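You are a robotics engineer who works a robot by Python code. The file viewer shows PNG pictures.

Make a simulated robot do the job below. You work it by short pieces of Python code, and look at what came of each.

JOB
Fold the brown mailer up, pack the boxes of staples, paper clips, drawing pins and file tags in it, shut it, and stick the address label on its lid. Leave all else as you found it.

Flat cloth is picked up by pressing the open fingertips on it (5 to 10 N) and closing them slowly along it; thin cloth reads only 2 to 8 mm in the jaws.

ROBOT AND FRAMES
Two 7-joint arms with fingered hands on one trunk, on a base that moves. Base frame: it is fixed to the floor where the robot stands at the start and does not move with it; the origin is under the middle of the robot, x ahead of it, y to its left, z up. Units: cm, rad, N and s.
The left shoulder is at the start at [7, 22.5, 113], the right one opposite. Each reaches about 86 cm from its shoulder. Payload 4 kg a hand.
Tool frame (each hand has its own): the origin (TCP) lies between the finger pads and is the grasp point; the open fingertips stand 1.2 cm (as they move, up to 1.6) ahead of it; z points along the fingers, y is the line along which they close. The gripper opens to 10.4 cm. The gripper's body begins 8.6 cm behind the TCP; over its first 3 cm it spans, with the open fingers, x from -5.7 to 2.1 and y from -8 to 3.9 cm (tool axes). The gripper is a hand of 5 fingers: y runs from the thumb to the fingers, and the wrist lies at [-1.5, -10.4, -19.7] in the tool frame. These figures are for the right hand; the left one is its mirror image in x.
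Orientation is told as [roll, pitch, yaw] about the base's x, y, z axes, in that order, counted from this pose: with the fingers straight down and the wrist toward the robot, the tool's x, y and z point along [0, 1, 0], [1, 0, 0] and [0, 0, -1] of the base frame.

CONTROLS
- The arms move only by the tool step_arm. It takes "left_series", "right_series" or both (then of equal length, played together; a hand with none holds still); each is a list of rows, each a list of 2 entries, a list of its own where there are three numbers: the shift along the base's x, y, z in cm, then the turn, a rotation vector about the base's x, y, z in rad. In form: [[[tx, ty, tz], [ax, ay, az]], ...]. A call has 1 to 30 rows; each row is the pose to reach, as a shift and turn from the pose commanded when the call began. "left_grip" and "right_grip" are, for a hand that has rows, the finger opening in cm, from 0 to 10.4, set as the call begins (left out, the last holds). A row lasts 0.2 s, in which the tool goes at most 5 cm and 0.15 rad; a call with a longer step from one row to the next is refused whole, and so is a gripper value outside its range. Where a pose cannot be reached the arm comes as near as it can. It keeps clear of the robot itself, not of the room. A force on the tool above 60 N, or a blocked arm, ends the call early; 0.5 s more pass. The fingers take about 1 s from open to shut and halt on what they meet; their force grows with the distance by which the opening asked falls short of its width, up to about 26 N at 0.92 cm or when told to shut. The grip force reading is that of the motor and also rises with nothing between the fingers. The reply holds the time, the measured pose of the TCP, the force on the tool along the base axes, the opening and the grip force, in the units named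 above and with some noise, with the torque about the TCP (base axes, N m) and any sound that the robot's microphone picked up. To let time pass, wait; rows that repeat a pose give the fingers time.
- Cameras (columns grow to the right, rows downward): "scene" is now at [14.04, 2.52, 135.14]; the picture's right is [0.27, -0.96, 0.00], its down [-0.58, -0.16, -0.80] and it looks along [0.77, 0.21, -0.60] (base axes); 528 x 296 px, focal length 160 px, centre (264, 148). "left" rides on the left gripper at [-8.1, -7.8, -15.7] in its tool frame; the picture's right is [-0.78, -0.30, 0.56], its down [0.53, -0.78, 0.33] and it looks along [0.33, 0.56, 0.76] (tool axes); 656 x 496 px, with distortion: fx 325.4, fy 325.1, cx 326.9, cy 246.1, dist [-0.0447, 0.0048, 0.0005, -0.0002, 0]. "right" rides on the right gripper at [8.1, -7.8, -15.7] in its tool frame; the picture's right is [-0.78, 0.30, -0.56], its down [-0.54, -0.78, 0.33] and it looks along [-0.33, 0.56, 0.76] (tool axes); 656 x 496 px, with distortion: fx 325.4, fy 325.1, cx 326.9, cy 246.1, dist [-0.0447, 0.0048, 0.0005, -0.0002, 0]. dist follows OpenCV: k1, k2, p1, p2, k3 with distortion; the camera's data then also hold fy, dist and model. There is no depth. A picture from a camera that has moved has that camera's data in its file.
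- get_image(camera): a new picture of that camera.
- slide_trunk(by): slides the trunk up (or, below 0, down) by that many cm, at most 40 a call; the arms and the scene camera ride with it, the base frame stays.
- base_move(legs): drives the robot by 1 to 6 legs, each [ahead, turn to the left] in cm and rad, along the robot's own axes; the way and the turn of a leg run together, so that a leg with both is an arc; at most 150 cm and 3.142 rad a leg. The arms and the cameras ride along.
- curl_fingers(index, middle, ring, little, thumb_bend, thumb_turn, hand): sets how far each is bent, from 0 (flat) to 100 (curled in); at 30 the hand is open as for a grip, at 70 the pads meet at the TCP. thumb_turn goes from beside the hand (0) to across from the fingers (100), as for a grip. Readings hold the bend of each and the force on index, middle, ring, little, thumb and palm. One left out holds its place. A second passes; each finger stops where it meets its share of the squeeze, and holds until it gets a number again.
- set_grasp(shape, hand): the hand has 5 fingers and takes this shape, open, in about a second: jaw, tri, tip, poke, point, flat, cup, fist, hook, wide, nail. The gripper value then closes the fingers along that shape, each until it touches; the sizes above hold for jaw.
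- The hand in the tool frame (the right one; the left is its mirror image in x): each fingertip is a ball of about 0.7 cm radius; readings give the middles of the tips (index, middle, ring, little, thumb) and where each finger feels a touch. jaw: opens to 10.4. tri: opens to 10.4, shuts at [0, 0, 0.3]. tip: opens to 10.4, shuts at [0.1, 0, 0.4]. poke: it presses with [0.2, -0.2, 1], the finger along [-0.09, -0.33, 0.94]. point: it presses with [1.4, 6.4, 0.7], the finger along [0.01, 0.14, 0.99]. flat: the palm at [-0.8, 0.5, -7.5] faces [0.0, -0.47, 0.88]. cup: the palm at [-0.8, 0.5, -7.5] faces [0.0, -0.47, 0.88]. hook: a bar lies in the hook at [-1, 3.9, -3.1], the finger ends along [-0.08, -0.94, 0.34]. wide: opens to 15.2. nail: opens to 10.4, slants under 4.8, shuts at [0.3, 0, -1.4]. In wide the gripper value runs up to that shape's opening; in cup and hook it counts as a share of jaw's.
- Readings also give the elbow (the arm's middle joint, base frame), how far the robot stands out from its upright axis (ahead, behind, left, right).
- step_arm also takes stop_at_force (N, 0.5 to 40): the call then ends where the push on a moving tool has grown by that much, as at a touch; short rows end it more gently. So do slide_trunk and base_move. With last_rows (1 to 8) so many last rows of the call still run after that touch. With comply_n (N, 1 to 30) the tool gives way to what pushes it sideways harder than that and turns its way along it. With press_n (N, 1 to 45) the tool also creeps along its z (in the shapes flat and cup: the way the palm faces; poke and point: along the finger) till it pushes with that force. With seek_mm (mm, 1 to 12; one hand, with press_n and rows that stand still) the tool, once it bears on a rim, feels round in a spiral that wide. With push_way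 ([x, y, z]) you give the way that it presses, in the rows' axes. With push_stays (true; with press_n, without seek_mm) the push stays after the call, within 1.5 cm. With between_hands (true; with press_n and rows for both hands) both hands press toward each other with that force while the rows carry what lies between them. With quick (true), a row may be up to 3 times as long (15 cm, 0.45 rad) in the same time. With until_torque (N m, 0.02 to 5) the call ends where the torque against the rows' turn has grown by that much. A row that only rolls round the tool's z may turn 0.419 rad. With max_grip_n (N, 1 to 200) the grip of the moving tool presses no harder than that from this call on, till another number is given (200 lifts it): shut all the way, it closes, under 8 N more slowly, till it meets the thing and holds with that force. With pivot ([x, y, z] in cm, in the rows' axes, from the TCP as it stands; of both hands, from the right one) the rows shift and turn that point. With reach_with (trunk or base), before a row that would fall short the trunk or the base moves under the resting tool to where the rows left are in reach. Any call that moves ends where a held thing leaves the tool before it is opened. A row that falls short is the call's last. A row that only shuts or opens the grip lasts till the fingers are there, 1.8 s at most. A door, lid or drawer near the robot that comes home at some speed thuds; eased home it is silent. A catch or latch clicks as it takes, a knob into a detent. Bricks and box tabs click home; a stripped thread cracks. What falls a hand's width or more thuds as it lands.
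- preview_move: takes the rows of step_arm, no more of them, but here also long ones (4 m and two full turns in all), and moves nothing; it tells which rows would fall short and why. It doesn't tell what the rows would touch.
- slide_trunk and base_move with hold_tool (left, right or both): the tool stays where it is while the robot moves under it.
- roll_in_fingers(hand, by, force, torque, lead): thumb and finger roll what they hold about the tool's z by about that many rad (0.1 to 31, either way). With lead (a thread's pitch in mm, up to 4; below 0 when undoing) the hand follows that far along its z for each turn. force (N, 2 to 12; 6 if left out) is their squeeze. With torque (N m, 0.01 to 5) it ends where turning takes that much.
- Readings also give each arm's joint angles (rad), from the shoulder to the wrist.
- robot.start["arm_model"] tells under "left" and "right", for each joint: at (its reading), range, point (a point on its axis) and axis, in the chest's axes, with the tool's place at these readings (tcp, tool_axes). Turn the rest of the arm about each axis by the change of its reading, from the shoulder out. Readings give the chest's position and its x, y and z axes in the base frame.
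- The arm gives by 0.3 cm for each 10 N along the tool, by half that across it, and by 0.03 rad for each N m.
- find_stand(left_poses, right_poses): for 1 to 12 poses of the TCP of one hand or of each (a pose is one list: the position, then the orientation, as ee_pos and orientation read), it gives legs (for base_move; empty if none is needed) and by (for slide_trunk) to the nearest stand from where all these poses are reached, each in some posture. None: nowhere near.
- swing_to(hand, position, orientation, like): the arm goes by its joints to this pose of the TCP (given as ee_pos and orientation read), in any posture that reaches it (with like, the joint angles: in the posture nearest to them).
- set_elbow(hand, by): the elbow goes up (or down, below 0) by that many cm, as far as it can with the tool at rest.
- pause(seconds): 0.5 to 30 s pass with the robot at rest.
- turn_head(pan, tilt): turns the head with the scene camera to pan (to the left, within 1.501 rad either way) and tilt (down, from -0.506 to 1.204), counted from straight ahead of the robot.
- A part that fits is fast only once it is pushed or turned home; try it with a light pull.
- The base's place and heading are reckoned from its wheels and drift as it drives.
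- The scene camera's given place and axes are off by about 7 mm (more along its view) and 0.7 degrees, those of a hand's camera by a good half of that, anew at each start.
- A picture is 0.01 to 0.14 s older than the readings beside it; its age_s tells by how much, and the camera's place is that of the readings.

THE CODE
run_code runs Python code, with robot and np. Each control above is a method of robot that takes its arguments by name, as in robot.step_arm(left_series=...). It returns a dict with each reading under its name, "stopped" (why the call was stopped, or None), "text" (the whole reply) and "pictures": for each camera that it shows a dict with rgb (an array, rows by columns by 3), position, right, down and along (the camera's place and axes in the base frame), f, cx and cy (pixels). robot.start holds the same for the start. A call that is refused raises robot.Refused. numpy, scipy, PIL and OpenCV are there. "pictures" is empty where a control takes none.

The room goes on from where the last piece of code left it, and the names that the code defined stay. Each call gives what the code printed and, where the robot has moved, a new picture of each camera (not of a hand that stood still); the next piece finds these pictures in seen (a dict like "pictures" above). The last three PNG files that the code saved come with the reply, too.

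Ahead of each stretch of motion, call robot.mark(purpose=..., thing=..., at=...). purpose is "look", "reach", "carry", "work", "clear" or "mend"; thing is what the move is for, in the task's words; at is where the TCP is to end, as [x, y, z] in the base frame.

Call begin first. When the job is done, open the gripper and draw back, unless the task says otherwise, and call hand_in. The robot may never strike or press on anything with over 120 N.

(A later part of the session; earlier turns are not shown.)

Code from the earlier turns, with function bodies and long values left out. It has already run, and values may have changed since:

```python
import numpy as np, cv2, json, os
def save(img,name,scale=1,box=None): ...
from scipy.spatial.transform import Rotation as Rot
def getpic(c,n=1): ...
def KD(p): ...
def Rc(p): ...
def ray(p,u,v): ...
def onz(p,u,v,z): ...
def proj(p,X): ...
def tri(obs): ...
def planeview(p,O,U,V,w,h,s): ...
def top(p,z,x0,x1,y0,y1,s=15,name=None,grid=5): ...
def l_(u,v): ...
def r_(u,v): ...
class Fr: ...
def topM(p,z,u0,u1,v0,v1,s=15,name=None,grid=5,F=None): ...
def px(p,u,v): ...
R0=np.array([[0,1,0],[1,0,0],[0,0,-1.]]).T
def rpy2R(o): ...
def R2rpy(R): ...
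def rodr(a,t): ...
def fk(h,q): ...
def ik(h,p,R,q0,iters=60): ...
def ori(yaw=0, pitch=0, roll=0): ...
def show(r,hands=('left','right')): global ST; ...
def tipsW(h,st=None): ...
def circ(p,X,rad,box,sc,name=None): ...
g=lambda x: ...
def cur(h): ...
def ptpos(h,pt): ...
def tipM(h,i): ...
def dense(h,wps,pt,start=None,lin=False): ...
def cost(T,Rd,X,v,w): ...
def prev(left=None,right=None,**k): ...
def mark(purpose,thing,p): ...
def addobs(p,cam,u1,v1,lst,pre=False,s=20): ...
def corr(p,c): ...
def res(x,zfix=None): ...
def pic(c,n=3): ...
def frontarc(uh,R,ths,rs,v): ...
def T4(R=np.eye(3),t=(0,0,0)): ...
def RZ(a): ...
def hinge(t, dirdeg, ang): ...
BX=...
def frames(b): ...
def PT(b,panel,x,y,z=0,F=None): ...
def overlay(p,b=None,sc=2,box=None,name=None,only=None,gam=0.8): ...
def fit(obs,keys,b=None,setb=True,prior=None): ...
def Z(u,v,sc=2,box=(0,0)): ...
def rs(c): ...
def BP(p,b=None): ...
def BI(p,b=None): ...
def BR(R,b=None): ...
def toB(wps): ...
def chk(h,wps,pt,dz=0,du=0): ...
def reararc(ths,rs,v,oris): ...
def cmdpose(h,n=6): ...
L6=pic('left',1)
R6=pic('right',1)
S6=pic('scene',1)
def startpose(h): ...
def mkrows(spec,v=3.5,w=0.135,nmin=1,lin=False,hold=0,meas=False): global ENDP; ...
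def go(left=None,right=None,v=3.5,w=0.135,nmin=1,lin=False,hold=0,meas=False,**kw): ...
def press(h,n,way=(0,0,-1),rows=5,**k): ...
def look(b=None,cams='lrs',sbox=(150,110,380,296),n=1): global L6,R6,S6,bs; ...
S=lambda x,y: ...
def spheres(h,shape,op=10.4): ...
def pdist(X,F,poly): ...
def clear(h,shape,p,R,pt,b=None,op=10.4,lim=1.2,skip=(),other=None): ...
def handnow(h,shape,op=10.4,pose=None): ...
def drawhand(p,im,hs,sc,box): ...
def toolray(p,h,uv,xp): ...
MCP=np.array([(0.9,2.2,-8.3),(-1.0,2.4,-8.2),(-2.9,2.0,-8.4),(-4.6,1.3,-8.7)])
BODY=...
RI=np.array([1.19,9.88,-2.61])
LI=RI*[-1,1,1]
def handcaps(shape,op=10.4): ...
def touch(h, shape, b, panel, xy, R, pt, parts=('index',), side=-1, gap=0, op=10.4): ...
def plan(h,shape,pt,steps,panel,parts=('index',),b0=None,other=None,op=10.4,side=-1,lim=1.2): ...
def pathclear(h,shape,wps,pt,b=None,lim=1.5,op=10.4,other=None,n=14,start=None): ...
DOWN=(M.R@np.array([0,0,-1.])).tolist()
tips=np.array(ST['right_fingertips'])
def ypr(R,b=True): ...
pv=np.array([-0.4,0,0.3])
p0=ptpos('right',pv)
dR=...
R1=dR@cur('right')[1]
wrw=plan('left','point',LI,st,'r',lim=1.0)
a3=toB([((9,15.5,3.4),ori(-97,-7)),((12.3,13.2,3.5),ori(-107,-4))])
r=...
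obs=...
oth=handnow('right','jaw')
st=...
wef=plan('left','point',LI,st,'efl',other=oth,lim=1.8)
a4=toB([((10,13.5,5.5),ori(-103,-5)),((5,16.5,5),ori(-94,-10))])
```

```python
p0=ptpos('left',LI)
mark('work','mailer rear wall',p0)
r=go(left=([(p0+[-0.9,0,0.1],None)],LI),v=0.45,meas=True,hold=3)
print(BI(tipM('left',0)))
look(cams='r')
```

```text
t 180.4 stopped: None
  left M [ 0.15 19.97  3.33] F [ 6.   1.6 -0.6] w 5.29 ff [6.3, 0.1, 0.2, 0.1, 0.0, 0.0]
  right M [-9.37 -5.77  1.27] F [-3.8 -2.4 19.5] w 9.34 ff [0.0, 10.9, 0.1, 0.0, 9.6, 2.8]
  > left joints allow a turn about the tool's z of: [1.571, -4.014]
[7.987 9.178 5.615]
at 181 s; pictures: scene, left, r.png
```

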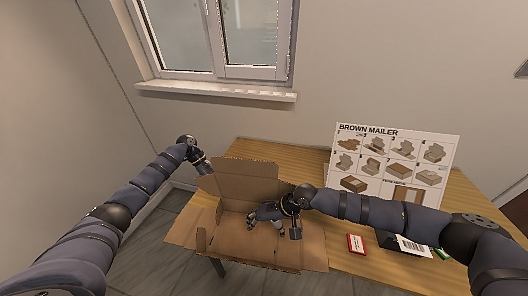

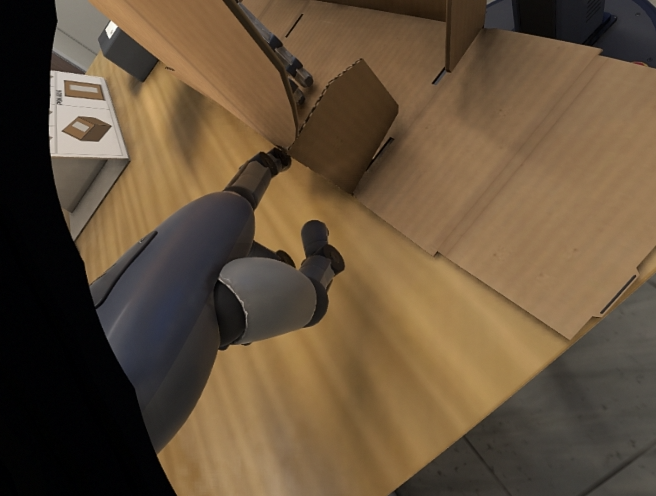

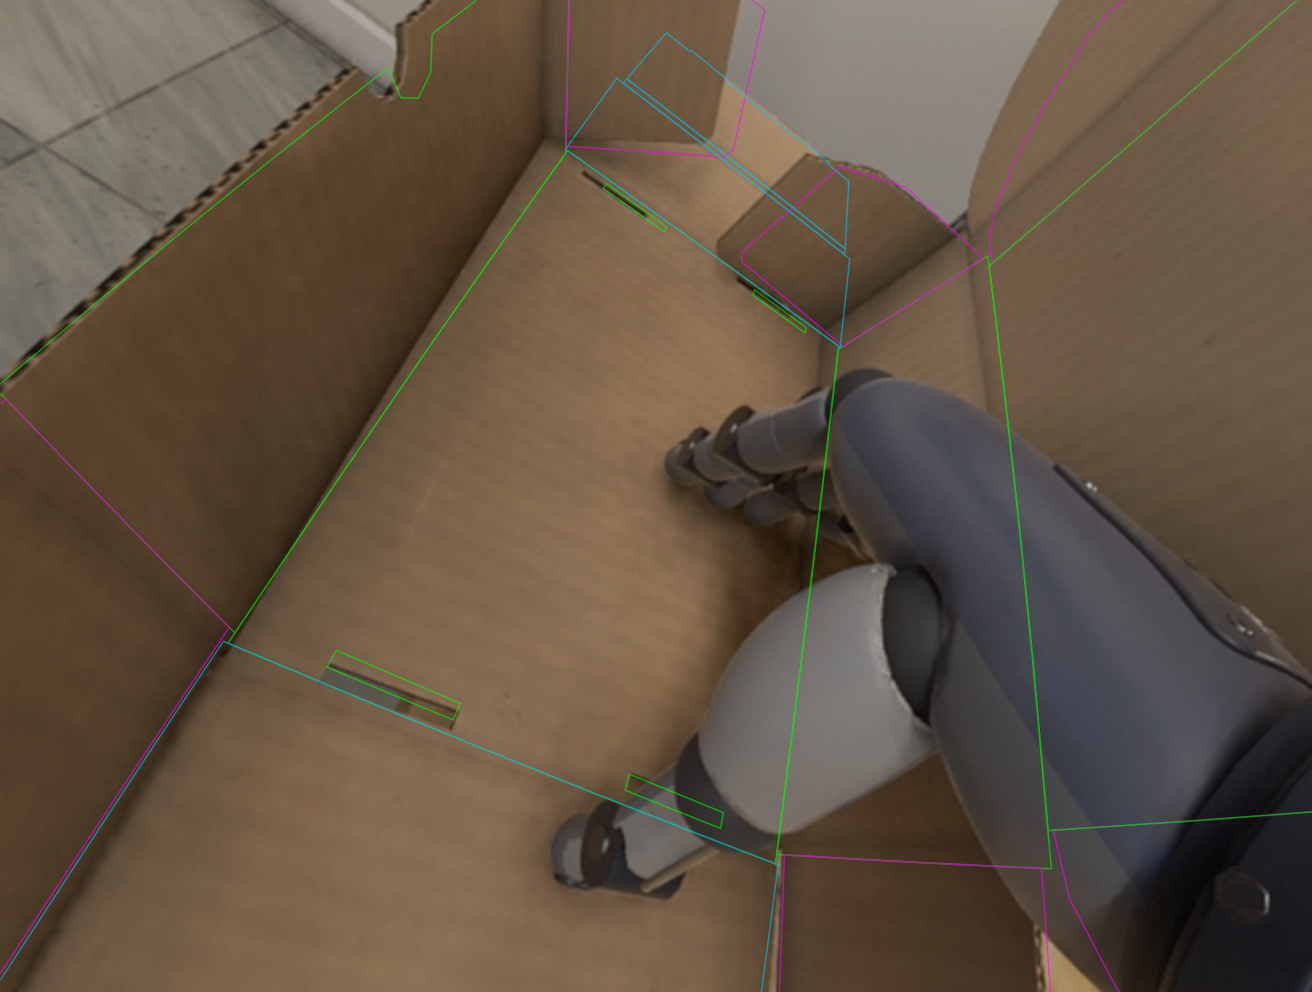

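```python
obs=[(R6,'erl',(7.15,-0.5),Z(717,246)),(R6,'erl',(7.15,-5.95),Z(808,155)),(L6,'il',(7.5,-7.03),Z(570,340,1)),(L6,'base',(2.46,10.89),Z(391,138,1)),(L6,'ol',(7.8,7.75),Z(601,49,1)),(R6,'base',(-2.46,-10.89),Z(455,720)),(R6,'base',(-5.6,-10.89),Z(324,672)),(R6,'base',(5.6,10.89),Z(790,313)),(R6,'base',(-5.6,10.89),Z(583,173))]
fit(obs,['u','v','yaw','r'])
a4=toB([((10,12,5.6),ori(-106,-4)),((8.5,15.5,5.3),ori(-100,-7)),((1,16.8,5),ori(-92,-12))])
pathclear('left','point',a4,LI,lim=1.5)
mark('clear','mailer rear wall',a4[-1][0])
r=go(left=(a4,LI),v=3)
look()
```

```text
{'u': -11.61, 'v': 0.96, 'yaw': 6.04, 'r': 85.34} res [1.3 2.1 0.4 1.1 2.3 1.2 0.9 1.1 1.2]
clearance {'index/r': (0.3, 0.04), 'index/erl': (0.8, 0.04), 'index/dl': (1.0, 0.04), 'index/lid': (1.0, 0.04)}
t 184.9 stopped: None
  left M [-11.79  27.79   4.37] F [-0.1 -1.1 -0.3] w 5.07 ff [0.1, 0.0, 0.1, 0.0, 0.0, 0.0]
  right M [-9.15 -5.78  1.18] F [ 2.2 -1.7 18.2] w 9.41 ff [0.0, 7.2, 0.0, 0.1, 11.0, 0.0]
  > left joints allow a turn about the tool's z of: [2.269, -4.014]
at 185 s; pictures: scene, left, l.png, r.png, s.png
```

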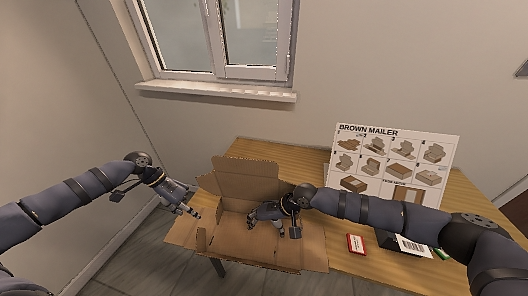

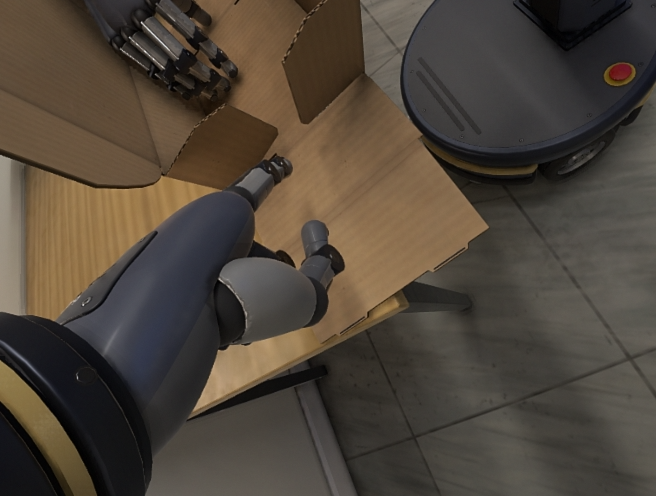

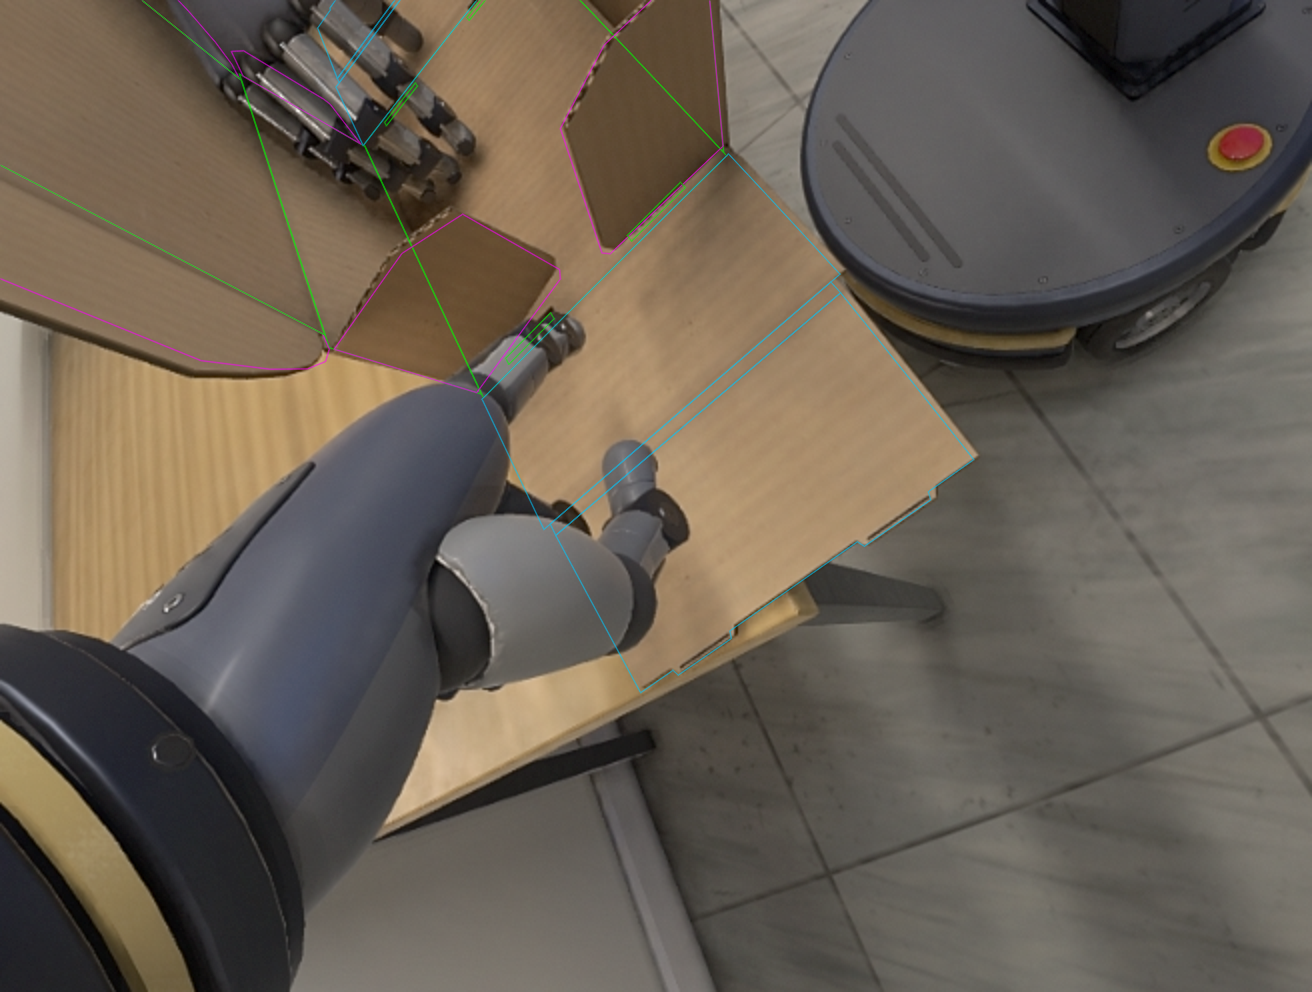

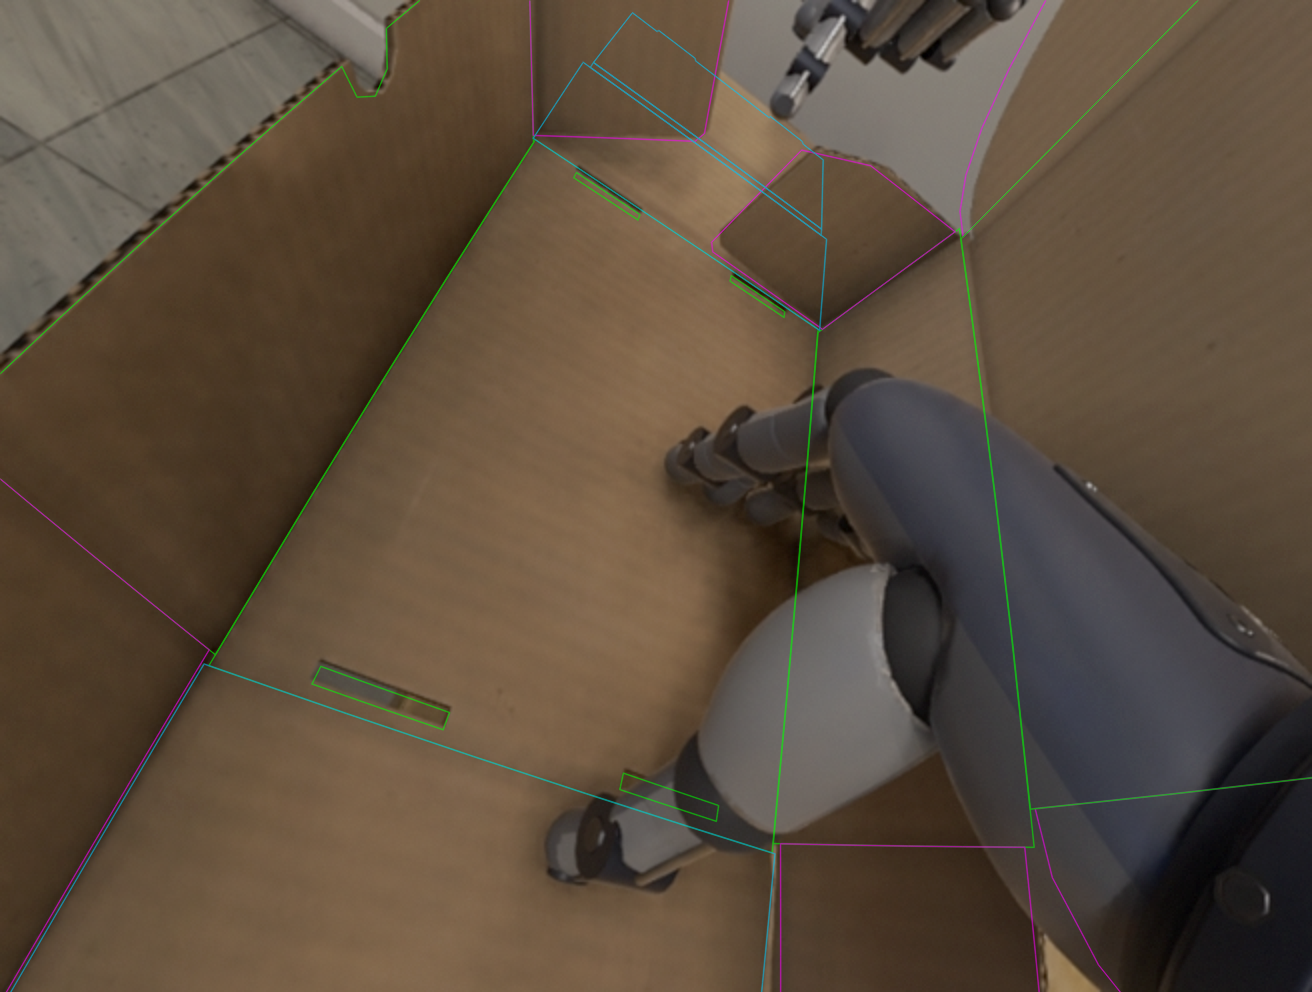

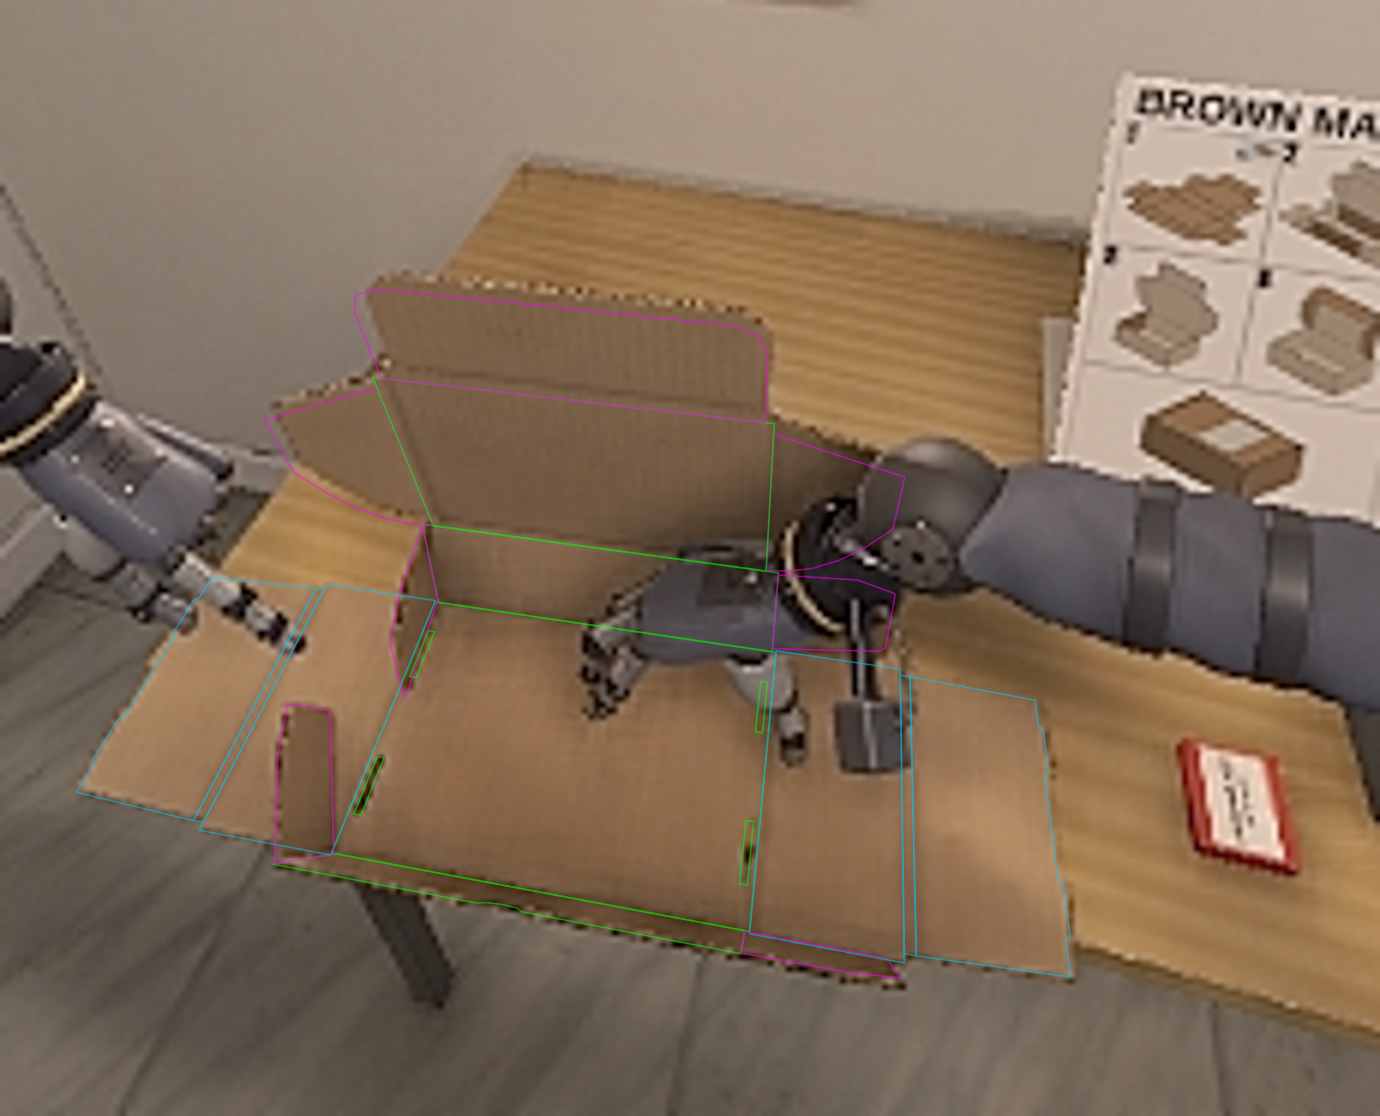

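```python
obs=[(L6,'erl',(7.15,-5.95),Z(451,208)),(L6,'erl',(7.15,-0.5),Z(555,263)),(R6,'erl',(7.15,-0.5),Z(721,238)),(R6,'erl',(7.15,-5.95),Z(816,147)),(R6,'r',(7.65,11.2),Z(969,238)),(L6,'r',(7.65,11.2),Z(324,352)),(L6,'dl',(6.7,-6.6),Z(191,376)),(S6,'dl',(6.7,-11.73),S(272,408)),
(L6,'il',(7.5,7.03),Z(977,456)),(L6,'il',(7.5,-7.03),Z(641,691)),(L6,'ol',(7.8,7.75),Z(846,273)),(R6,'base',(-2.46,-10.89),Z(448,713)),(R6,'base',(-5.6,-10.89),Z(318,667)),(R6,'base',(5.6,10.89),Z(788,310)),(R6,'base',(-5.6,10.89),Z(579,171)),(S6,'t',(7,-8.4),S(742,313)),(S6,'t',(7,8.4),S(392,276)),(L6,'efl',(7.15,5.95),Z(566,125)),(L6,'efl',(7.15,0.5),Z(606,248)),(R6,'f',(7.65,-1.05),Z(387,27))]
fit(obs,['u','v','yaw','r','lid','erl','dl','f','efl'])
print('flap corner',BI(PT(BX,'dl',6.7,-6.6)).round(2),BI(PT(BX,'dl',5.4,-4.2)).round(2))
oth=handnow('right','jaw')
st=[({'efl':68},(5.9,2.3),(-86,-14),0.5),({'efl':92},(5.9,2.2),(-88,-16)),({'efl':118},(5.9,2.1),(-90,-20)),({'efl':140},(5.9,2.0),(-93,-25)),({'efl':155},(5.9,2.0),(-98,-28)),({'efl':167},(5.9,2.0),(-102,-30))]
wef=plan('left','point',LI,st,'efl',other=oth,lim=1.8)
chk('left',wef,LI)
```

```text
{'u': -11.67, 'v': 1.05, 'yaw': 6.16, 'r': 81.75, 'lid': 13.32, 'erl': 97.46, 'dl': 11.78, 'f': 65.77, 'efl': 69.55} res [3.6 1.2 3.  0.8 3.3 2.4 0.1 0.6 1.6 1.8 1.6 1.9 1.9 2.7 2.8 1.7 1.6 1.3 3.3 2.2]
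flap corner [ 6.8  17.02 14.11] [ 7.28 15.75 11.75]
{'efl': 68} [-4.  14.6  4.2] {'index/efl': 0.5}
{'efl': 92} [-3.2 11.8  4.5] {'index/efl': -0.0}
{'efl': 118} [-3.4  9.1  4.3] {'index/efl': -0.0}
{'efl': 140} [-4.5  7.2  3.7] {'index/efl': -0.0}
{'efl': 155} [-5.5  6.2  3.2] {'index/efl': -0.0, 'fist/erl': 1.3}
{'efl': 167} [-6.5  5.6  2.8] {'index/efl': -0.0, 'fist/erl': 0.8, 'index/f': 1.3}
['d38 m0.50', 'd36 m0.46', 'd35 m0.38', 'd33 m0.31', 'd32 m0.28', 'd31 m0.25']
at 185 s; pictures: none, as the robot has not moved
```

```python
mark('work','mailer front-left ear',wef[-1][0])
r=go(left=(wef[:-1],LI),v=1.8)
if not r['stopped']: r=go(left=(wef[-1:],LI),v=0.7,hold=7,stop_at_force=4)
print(BI(tipM('left',0)))
BX.update(efl=165)
look(cams='l')
```

```text
t 187.6 stopped: None
  left M [-16.3   16.55   5.62] F [ 0.2 -0.4 -0.2] w 4.91 ff [0.6, 0.0, 0.1, 0.1, 0.1, 0.0]
  right M [-9.16 -5.76  1.16] F [ 1.4 -0.5 17.9] w 9.41 ff [0.1, 7.1, 0.0, 0.0, 10.8, 0.0]
  > left joints allow a turn about the tool's z of: [1.396, -0.175]
t 190.7 stopped: None
  left M [-16.74  15.77   5.44] F [-0.1  0.7 -0.2] w 5.23 ff [0.5, 0.1, 0.0, 0.0, 0.0, 0.1]
  right M [-9.12 -5.81  1.16] F [ 2.2 -1.3 16.5] w 9.33 ff [0.0, 6.4, 0.1, 0.1, 10.5, 0.0]
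  > left joints allow a turn about the tool's z of: [1.222, -0.698]
[-5.913  5.809  2.818]
at 191 s; pictures: scene, left, l.png
```

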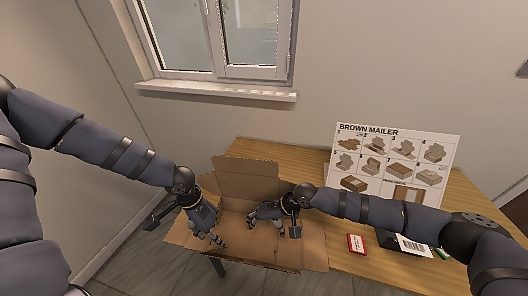

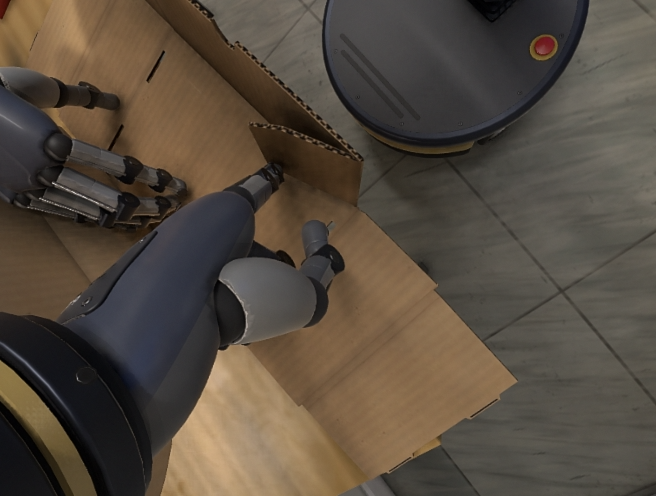

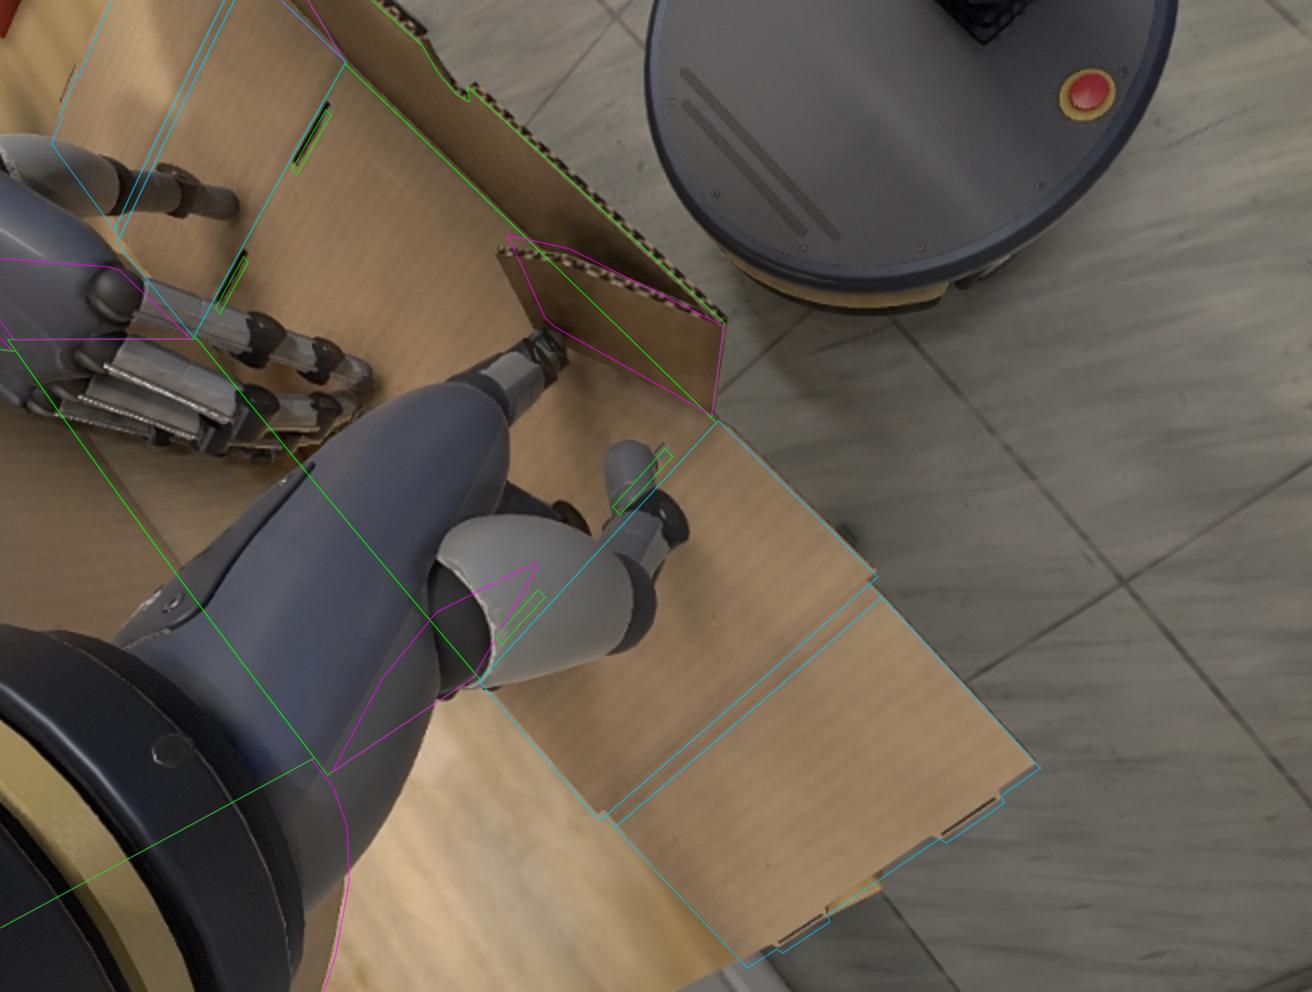

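```python
st=[({'efl':150},(5.9,2.0),(-97,-27)),({'efl':125},(5.9,1.9),(-91,-21)),({'efl':100},(5.9,1.8),(-87,-16)),({'efl':78},(6.0,1.8),(-83,-12))]
rel=plan('left','point',LI,st,'efl',other=oth,lim=1.5)
BX.update(efl=88)
st=[({'f':63},(6.0,-9.3),(-70,-5),0.6),({'f':75},(6.0,-9.3),(-70,-5)),({'f':92},(6.0,-9.3),(-70,-5))]
wfw=plan('left','point',LI,st,'f',other=oth,lim=1.5)
a5=toB([((-7,14.8,4.3),ori(-77,-8)),((-11.5,13,4.6),ori(-71,-5))])
pathclear('left','point',a5+wfw[:1],LI,lim=1.5,start=(rel[-1][0]-rel[-1][1]@LI,rel[-1][1]))
chk('left',rel+a5+wfw,LI)
prev(left=(rel+a5+wfw,LI))
```

```text
{'efl': 150} [-5.1  6.5  3.4] {'index/efl': -0.0}
{'efl': 125} [-3.6  8.5  4. ] {'index/efl': -0.0}
{'efl': 100} [-3.  11.   4.2] {'index/efl': -0.0}
{'efl': 78} [-3.2 13.2  4.1] {'index/efl': -0.0}
{'f': 63} [-11.9   9.3   4.7] {'index/f': 0.6, 'index/efl': 0.6}
{'f': 75} [-10.    9.3   5.7] {'index/f': -0.0, 'index/efl': 0.1}
{'f': 92} [-8.2  9.3  6.1] {'index/f': -0.0, 'index/efl': 0.5}
clearance {'index/efl': (0.9, 0.96), 'index/f': (0.9, 0.96)}
['d32 m0.29', 'd34 m0.37', 'd36 m0.44', 'd37 m0.48', 'd35 m0.41', 'd31 m0.25', 'd28 m0.14', 'd28 m0.16', 'd29 m0.19']
10 rows: every row is in reach
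left fingertips at the last pose, as now bent (base frame): [[31.0, 36.2, 82.6], [24.8, 44.9, 86.2], [25.6, 46.2, 86.7], [26.5, 47.0, 87.2], [25.4, 40.5, 82.8]]
at 193 s; pictures: scene
```

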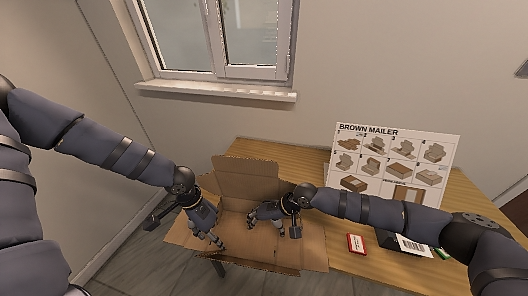

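```python
mark('clear','mailer front-left ear',rel[-1][0])
r=go(left=(rel,LI),v=2)
mark('reach','mailer front wall',wfw[0][0])
r=go(left=(a5+wfw[:1],LI),v=3)
mark('work','mailer front wall',wfw[-1][0])
r=go(left=(wfw[1:],LI),v=1.0,stop_at_force=3.5)
BX.update(f=90)
look(cams='lr');print(BI(tipM('left',0)))
```

```text
t 194.8 stopped: None
  left M [-17.26  24.01   3.63] F [-0.4  0.4  0.3] w 5.1 ff [0.0, 0.0, 0.1, 0.0, 0.0, 0.0]
  right M [-9.19 -5.76  1.16] F [ 0.4 -0.5 17.6] w 9.34 ff [0.1, 6.0, 0.0, 0.0, 12.2, 0.0]
  > left joints allow a turn about the tool's z of: [0.175, -1.396]
t 196.6 stopped: None
  left M [-27.85  18.73   2.95] F [-0.2 -1.   0. ] w 5.09 ff [0.0, 0.0, 0.0, 0.0, 0.0, 0.0]
  right M [-9.16 -5.75  1.16] F [ 1.8 -1.3 17.8] w 9.35 ff [0.0, 6.0, 0.0, 0.0, 11.9, 0.0]
  > left joints allow a turn about the tool's z of: [3.142, -0.524]
t 199.5 stopped: None
  left M [-24.19  18.88   4.2 ] F [-1.9  1.2  0.3] w 4.64 ff [0.6, 0.0, 0.0, 0.0, 0.1, 0.1]
  right M [-9.15 -5.74  1.15] F [ 0.6 -1.3 18.6] w 9.33 ff [0.0, 7.9, 0.0, 0.1, 9.8, 0.0]
  > left joints allow a turn about the tool's z of: [3.316, -0.524]
[-8.409 10.004  5.316]
at 200 s; pictures: scene, left, l.png, r.png
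```

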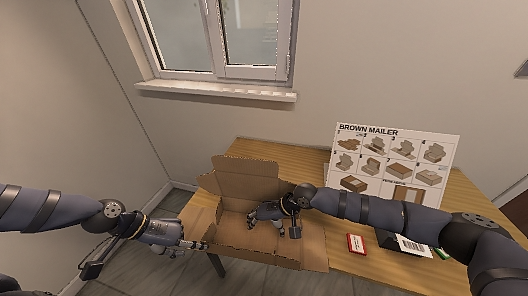

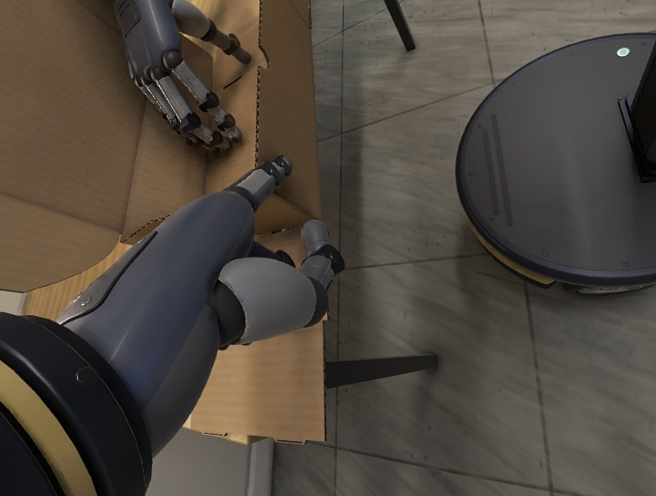

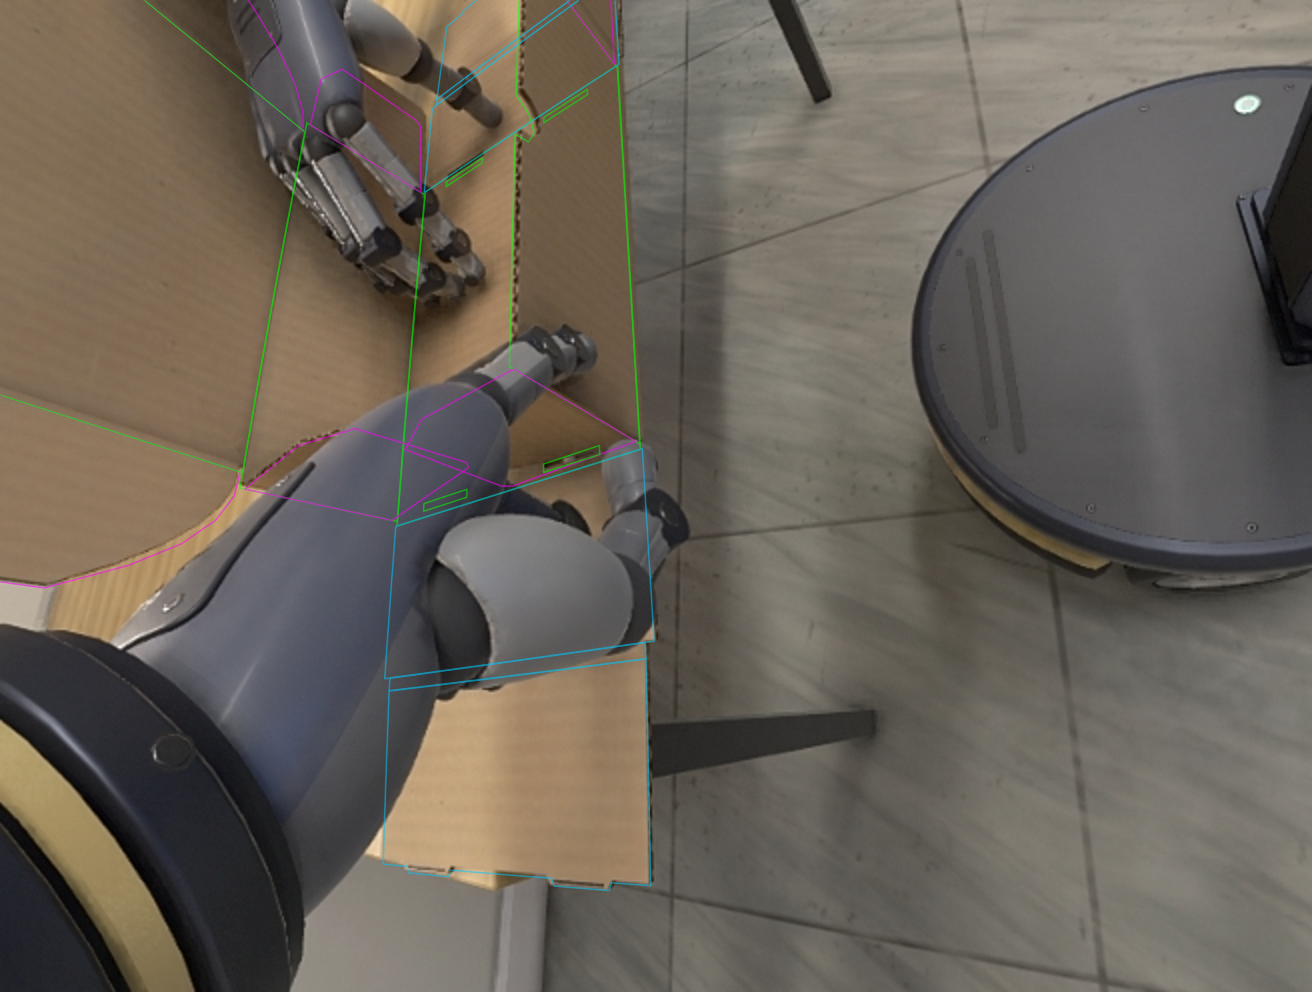

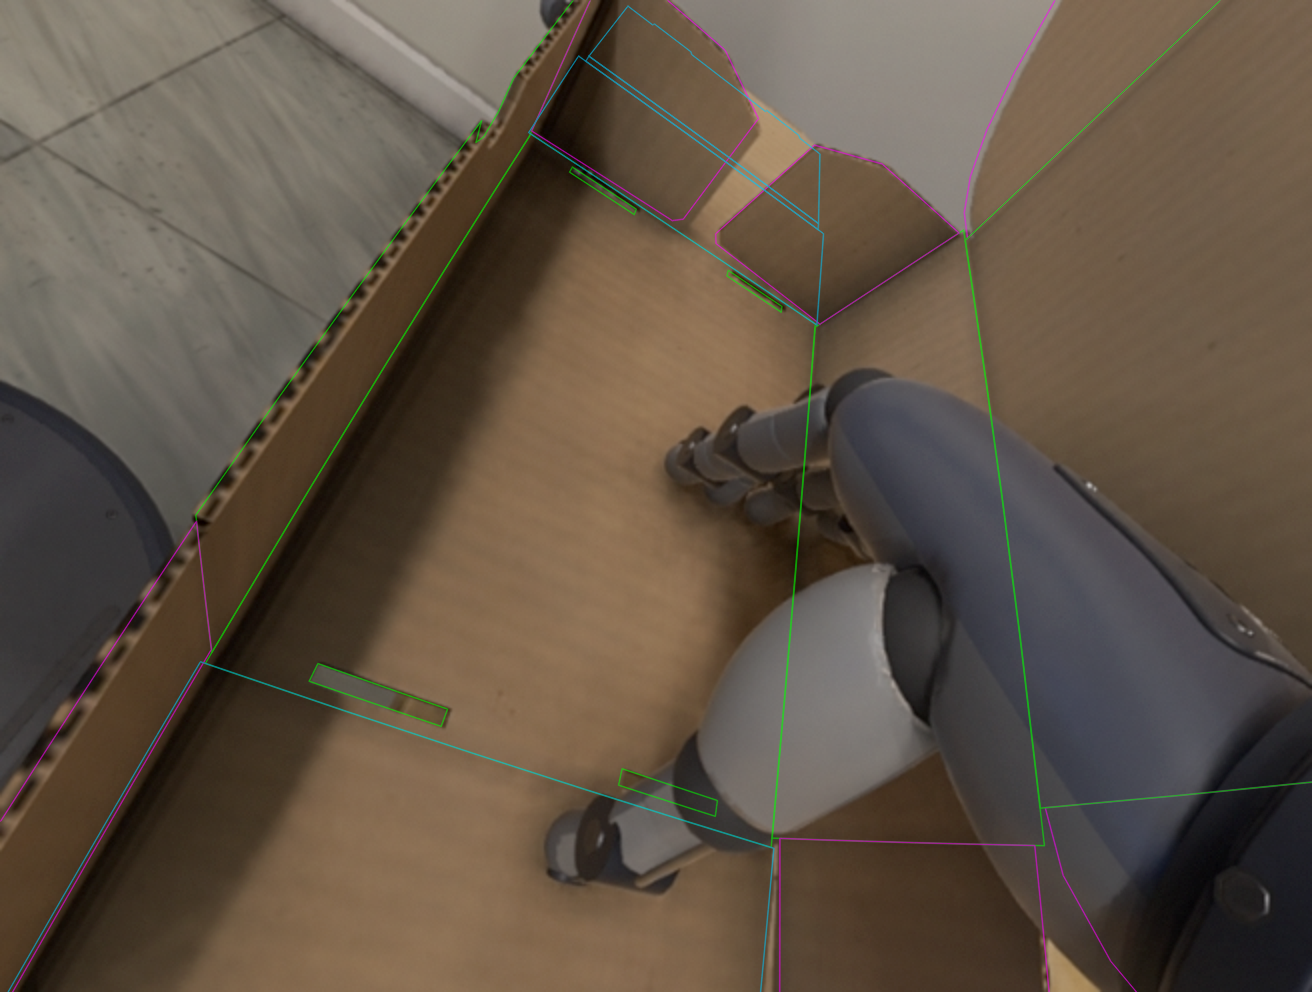

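```python
_hc=handcaps
def handcaps(shape,op=10.4):
    if shape!='jawi': return _hc(shape,op)
    C=_hc('jaw',op);i=len(BODY);del C[i:i+2]
    return C+[('index',MCP[0],1.05,RI,0.72)]
BX.update(f=81,efl=90,r=80,lid=13)
oth=handnow('right','jaw')
# wing panels: x outward, y=-u (left)
st=[({'ol':-2},(5.8,4.5),(-90,12),0.5),({'ol':10},(5.9,4.5),(-90,12)),({'ol':25},(6.0,4.3),(-90,12)),({'ol':45},(6.0,3.8),(-90,10)),({'ol':62},(6.0,3.3),(-90,8)),({'ol':75},(6.0,3),(-90,8)),({'ol':88},(6.0,2.7),(-90,8))]
ww=plan('left','jawi',LI,st,'il',other=oth,lim=1.5)
chk('left',ww,LI)
a6=toB([((-11,14,5.8),ori(-73,-2)),((-9,24,7),ori(-84,7)),((-5,31.5,3.5),ori(-90,12))])
pathclear('left','point',a6,LI,lim=1.5)
a7=toB([((-4.6,30.3,-0.3),ori(-90,12)),((-4.5,28,-2.0),ori(-90,12))])
pathclear('left','jawi',a7+ww[:1],LI,lim=1.5,start=(a6[-1][0]-a6[-1][1]@LI,a6[-1][1]))
chk('left',a6+a7,LI);prev(left=(a6+a7+ww[:1],LI))
```

```text
{'ol': -2} [-4.5 25.6 -2.9] {'ftip/table': 0.4, 'index/il': 0.5}
{'ol': 10} [-4.5 25.8  1.2] {'index/il': -0.0, 'ftip/table': 0.6}
{'ol': 25} [-4.3 24.9  5.4] {'index/il': -0.0, 'ftip/table': 1.5}
{'ol': 45} [-3.8 22.2  9.7] {'index/il': -0.0}
{'ol': 62} [-3.3 18.9 12.4] {'index/il': -0.0}
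{'ol': 75} [-3.  15.9 13.8] {'index/il': -0.0}
{'ol': 88} [-2.7 12.8 14.5] {'index/il': -0.0}
['d57 m0.45', 'd55 m0.51', 'd53 m0.42', 'd49 m0.41', 'd46 m0.42', 'd44 m0.46', 'd42 m0.51']
clearance {'index/f': (-0.5, 0.04), 'index/efl': (-0.3, 0.04)}
clearance {'index/il': (1.0, 1.0), 'ftip/table': (0.4, 1.0)}
['d33 m0.32', 'd46 m0.43', 'd58 m0.21', 'd59 m0.45', 'd58 m0.44']
12 rows: every row is in reach
left fingertips at the last pose, as now bent (base frame): [[26.5, 52.3, 73.6], [23.6, 63.2, 73.9], [24.8, 64.2, 74.3], [25.8, 64.9, 74.8], [23.1, 58.0, 71.7]]
at 202 s; pictures: scene
```

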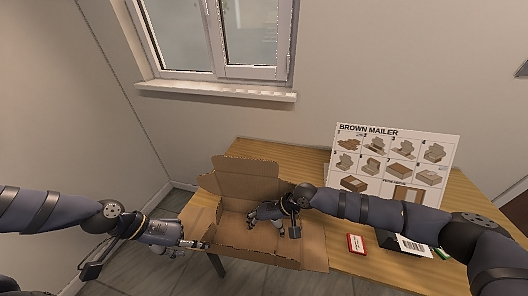

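```python
st=[({'ol':-2},(6.0,6.0),(-87,12),0.3),({'ol':10},(6.0,5.9),(-87,12)),({'ol':25},(6.0,5.5),(-88,12)),({'ol':42},(6.0,4.7),(-90,10)),({'ol':58},(6.0,3.8),(-90,8))]
ww=plan('left','jawi',LI,st,'il',other=oth,lim=1.5)
a6=toB([((-11,14,5.8),ori(-73,-2)),((-9.5,24,6.5),ori(-82,7)),((-6.3,31,3.0),ori(-87,12))])
a7=toB([((-6.1,30.0,-0.5),ori(-87,12)),((-6.0,28,-2.1),ori(-87,12))])
pathclear('left','jawi',a7+ww[:1],LI,lim=2,start=(a6[-1][0]-a6[-1][1]@LI,a6[-1][1]))
mark('reach','mailer left wing',ww[0][0])
r=go(left=(a6,LI),v=4)
show(robot.set_grasp(shape='jaw',hand='left'),('left',))
show(robot.curl_fingers(index=0,hand='left'),('left',));print(ST['left_fingertips'],ST['left_bend'])
r=go(left=(a7+ww[:1],LI),v=2.5)
look(cams='lr')
```

```text
{'ol': -2} [-6.  25.8 -2.5] {'index/il': 0.3, 'ftip/table': 1.3}
{'ol': 10} [-5.9 25.9  1.3] {'index/il': -0.0, 'ftip/table': 1.3}
{'ol': 25} [-5.5 24.9  5.4] {'index/il': -0.0}
{'ol': 42} [-4.7 22.7  9.1] {'index/il': -0.0}
{'ol': 58} [-3.8 19.8 11.9] {'index/il': -0.0}
clearance {'index/il': (0.8, 1.0), 'ftip/table': (1.3, 1.0)}
t 204.0 stopped: None
  left M [-21.67  40.15  -1.66] F [-0.8 -0.2 -0.1] w 5.11 ff [0.1, 0.0, 0.0, 0.0, 0.0, 0.0]
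  right M [-9.13 -5.75  1.18] F [ 2.2 -0.2 18.8] w 9.38 ff [0.0, 7.2, 0.0, 0.1, 11.1, 0.0]
  > left joints allow a turn about the tool's z of: [1.047, -0.175]
t 205.0 stopped: None
  left M [-21.66  40.15  -1.66] F [0.6 0.5 0.2] w 9.34 ff [0.0, 0.0, 0.0, 0.0, 0.0, 0.0]
t 206.3 stopped: None
  left M [-21.43  40.32  -1.61] F [-0.8 -0.2 -0.4] w 11.53 ff [0.0, 0.0, 0.0, 0.0, 0.1, 0.0]
[[-0.95, 7.01, -0.26], [1.0, 5.91, 0.36], [2.72, 5.96, -0.02], [4.22, 5.49, -1.8], [-0.01, -6.06, 0.1]] [21.0, 30.0, 30.0, 33.0, 35.0, 97.0]
t 207.8 stopped: None
  left M [-20.84  35.15  -7.  ] F [ 0.5 -0.8  0.3] w 12.92 ff [0.0, 0.0, 0.0, 0.0, 0.0, 0.0]
  right M [-9.16 -5.75  1.15] F [ 0.7 -1.  17.6] w 9.32 ff [0.1, 6.2, 0.0, 0.0, 11.4, 0.0]
  > left joints allow a turn about the tool's z of: [1.222, -0.175]
at 208 s; pictures: scene, left, l.png, r.png
```

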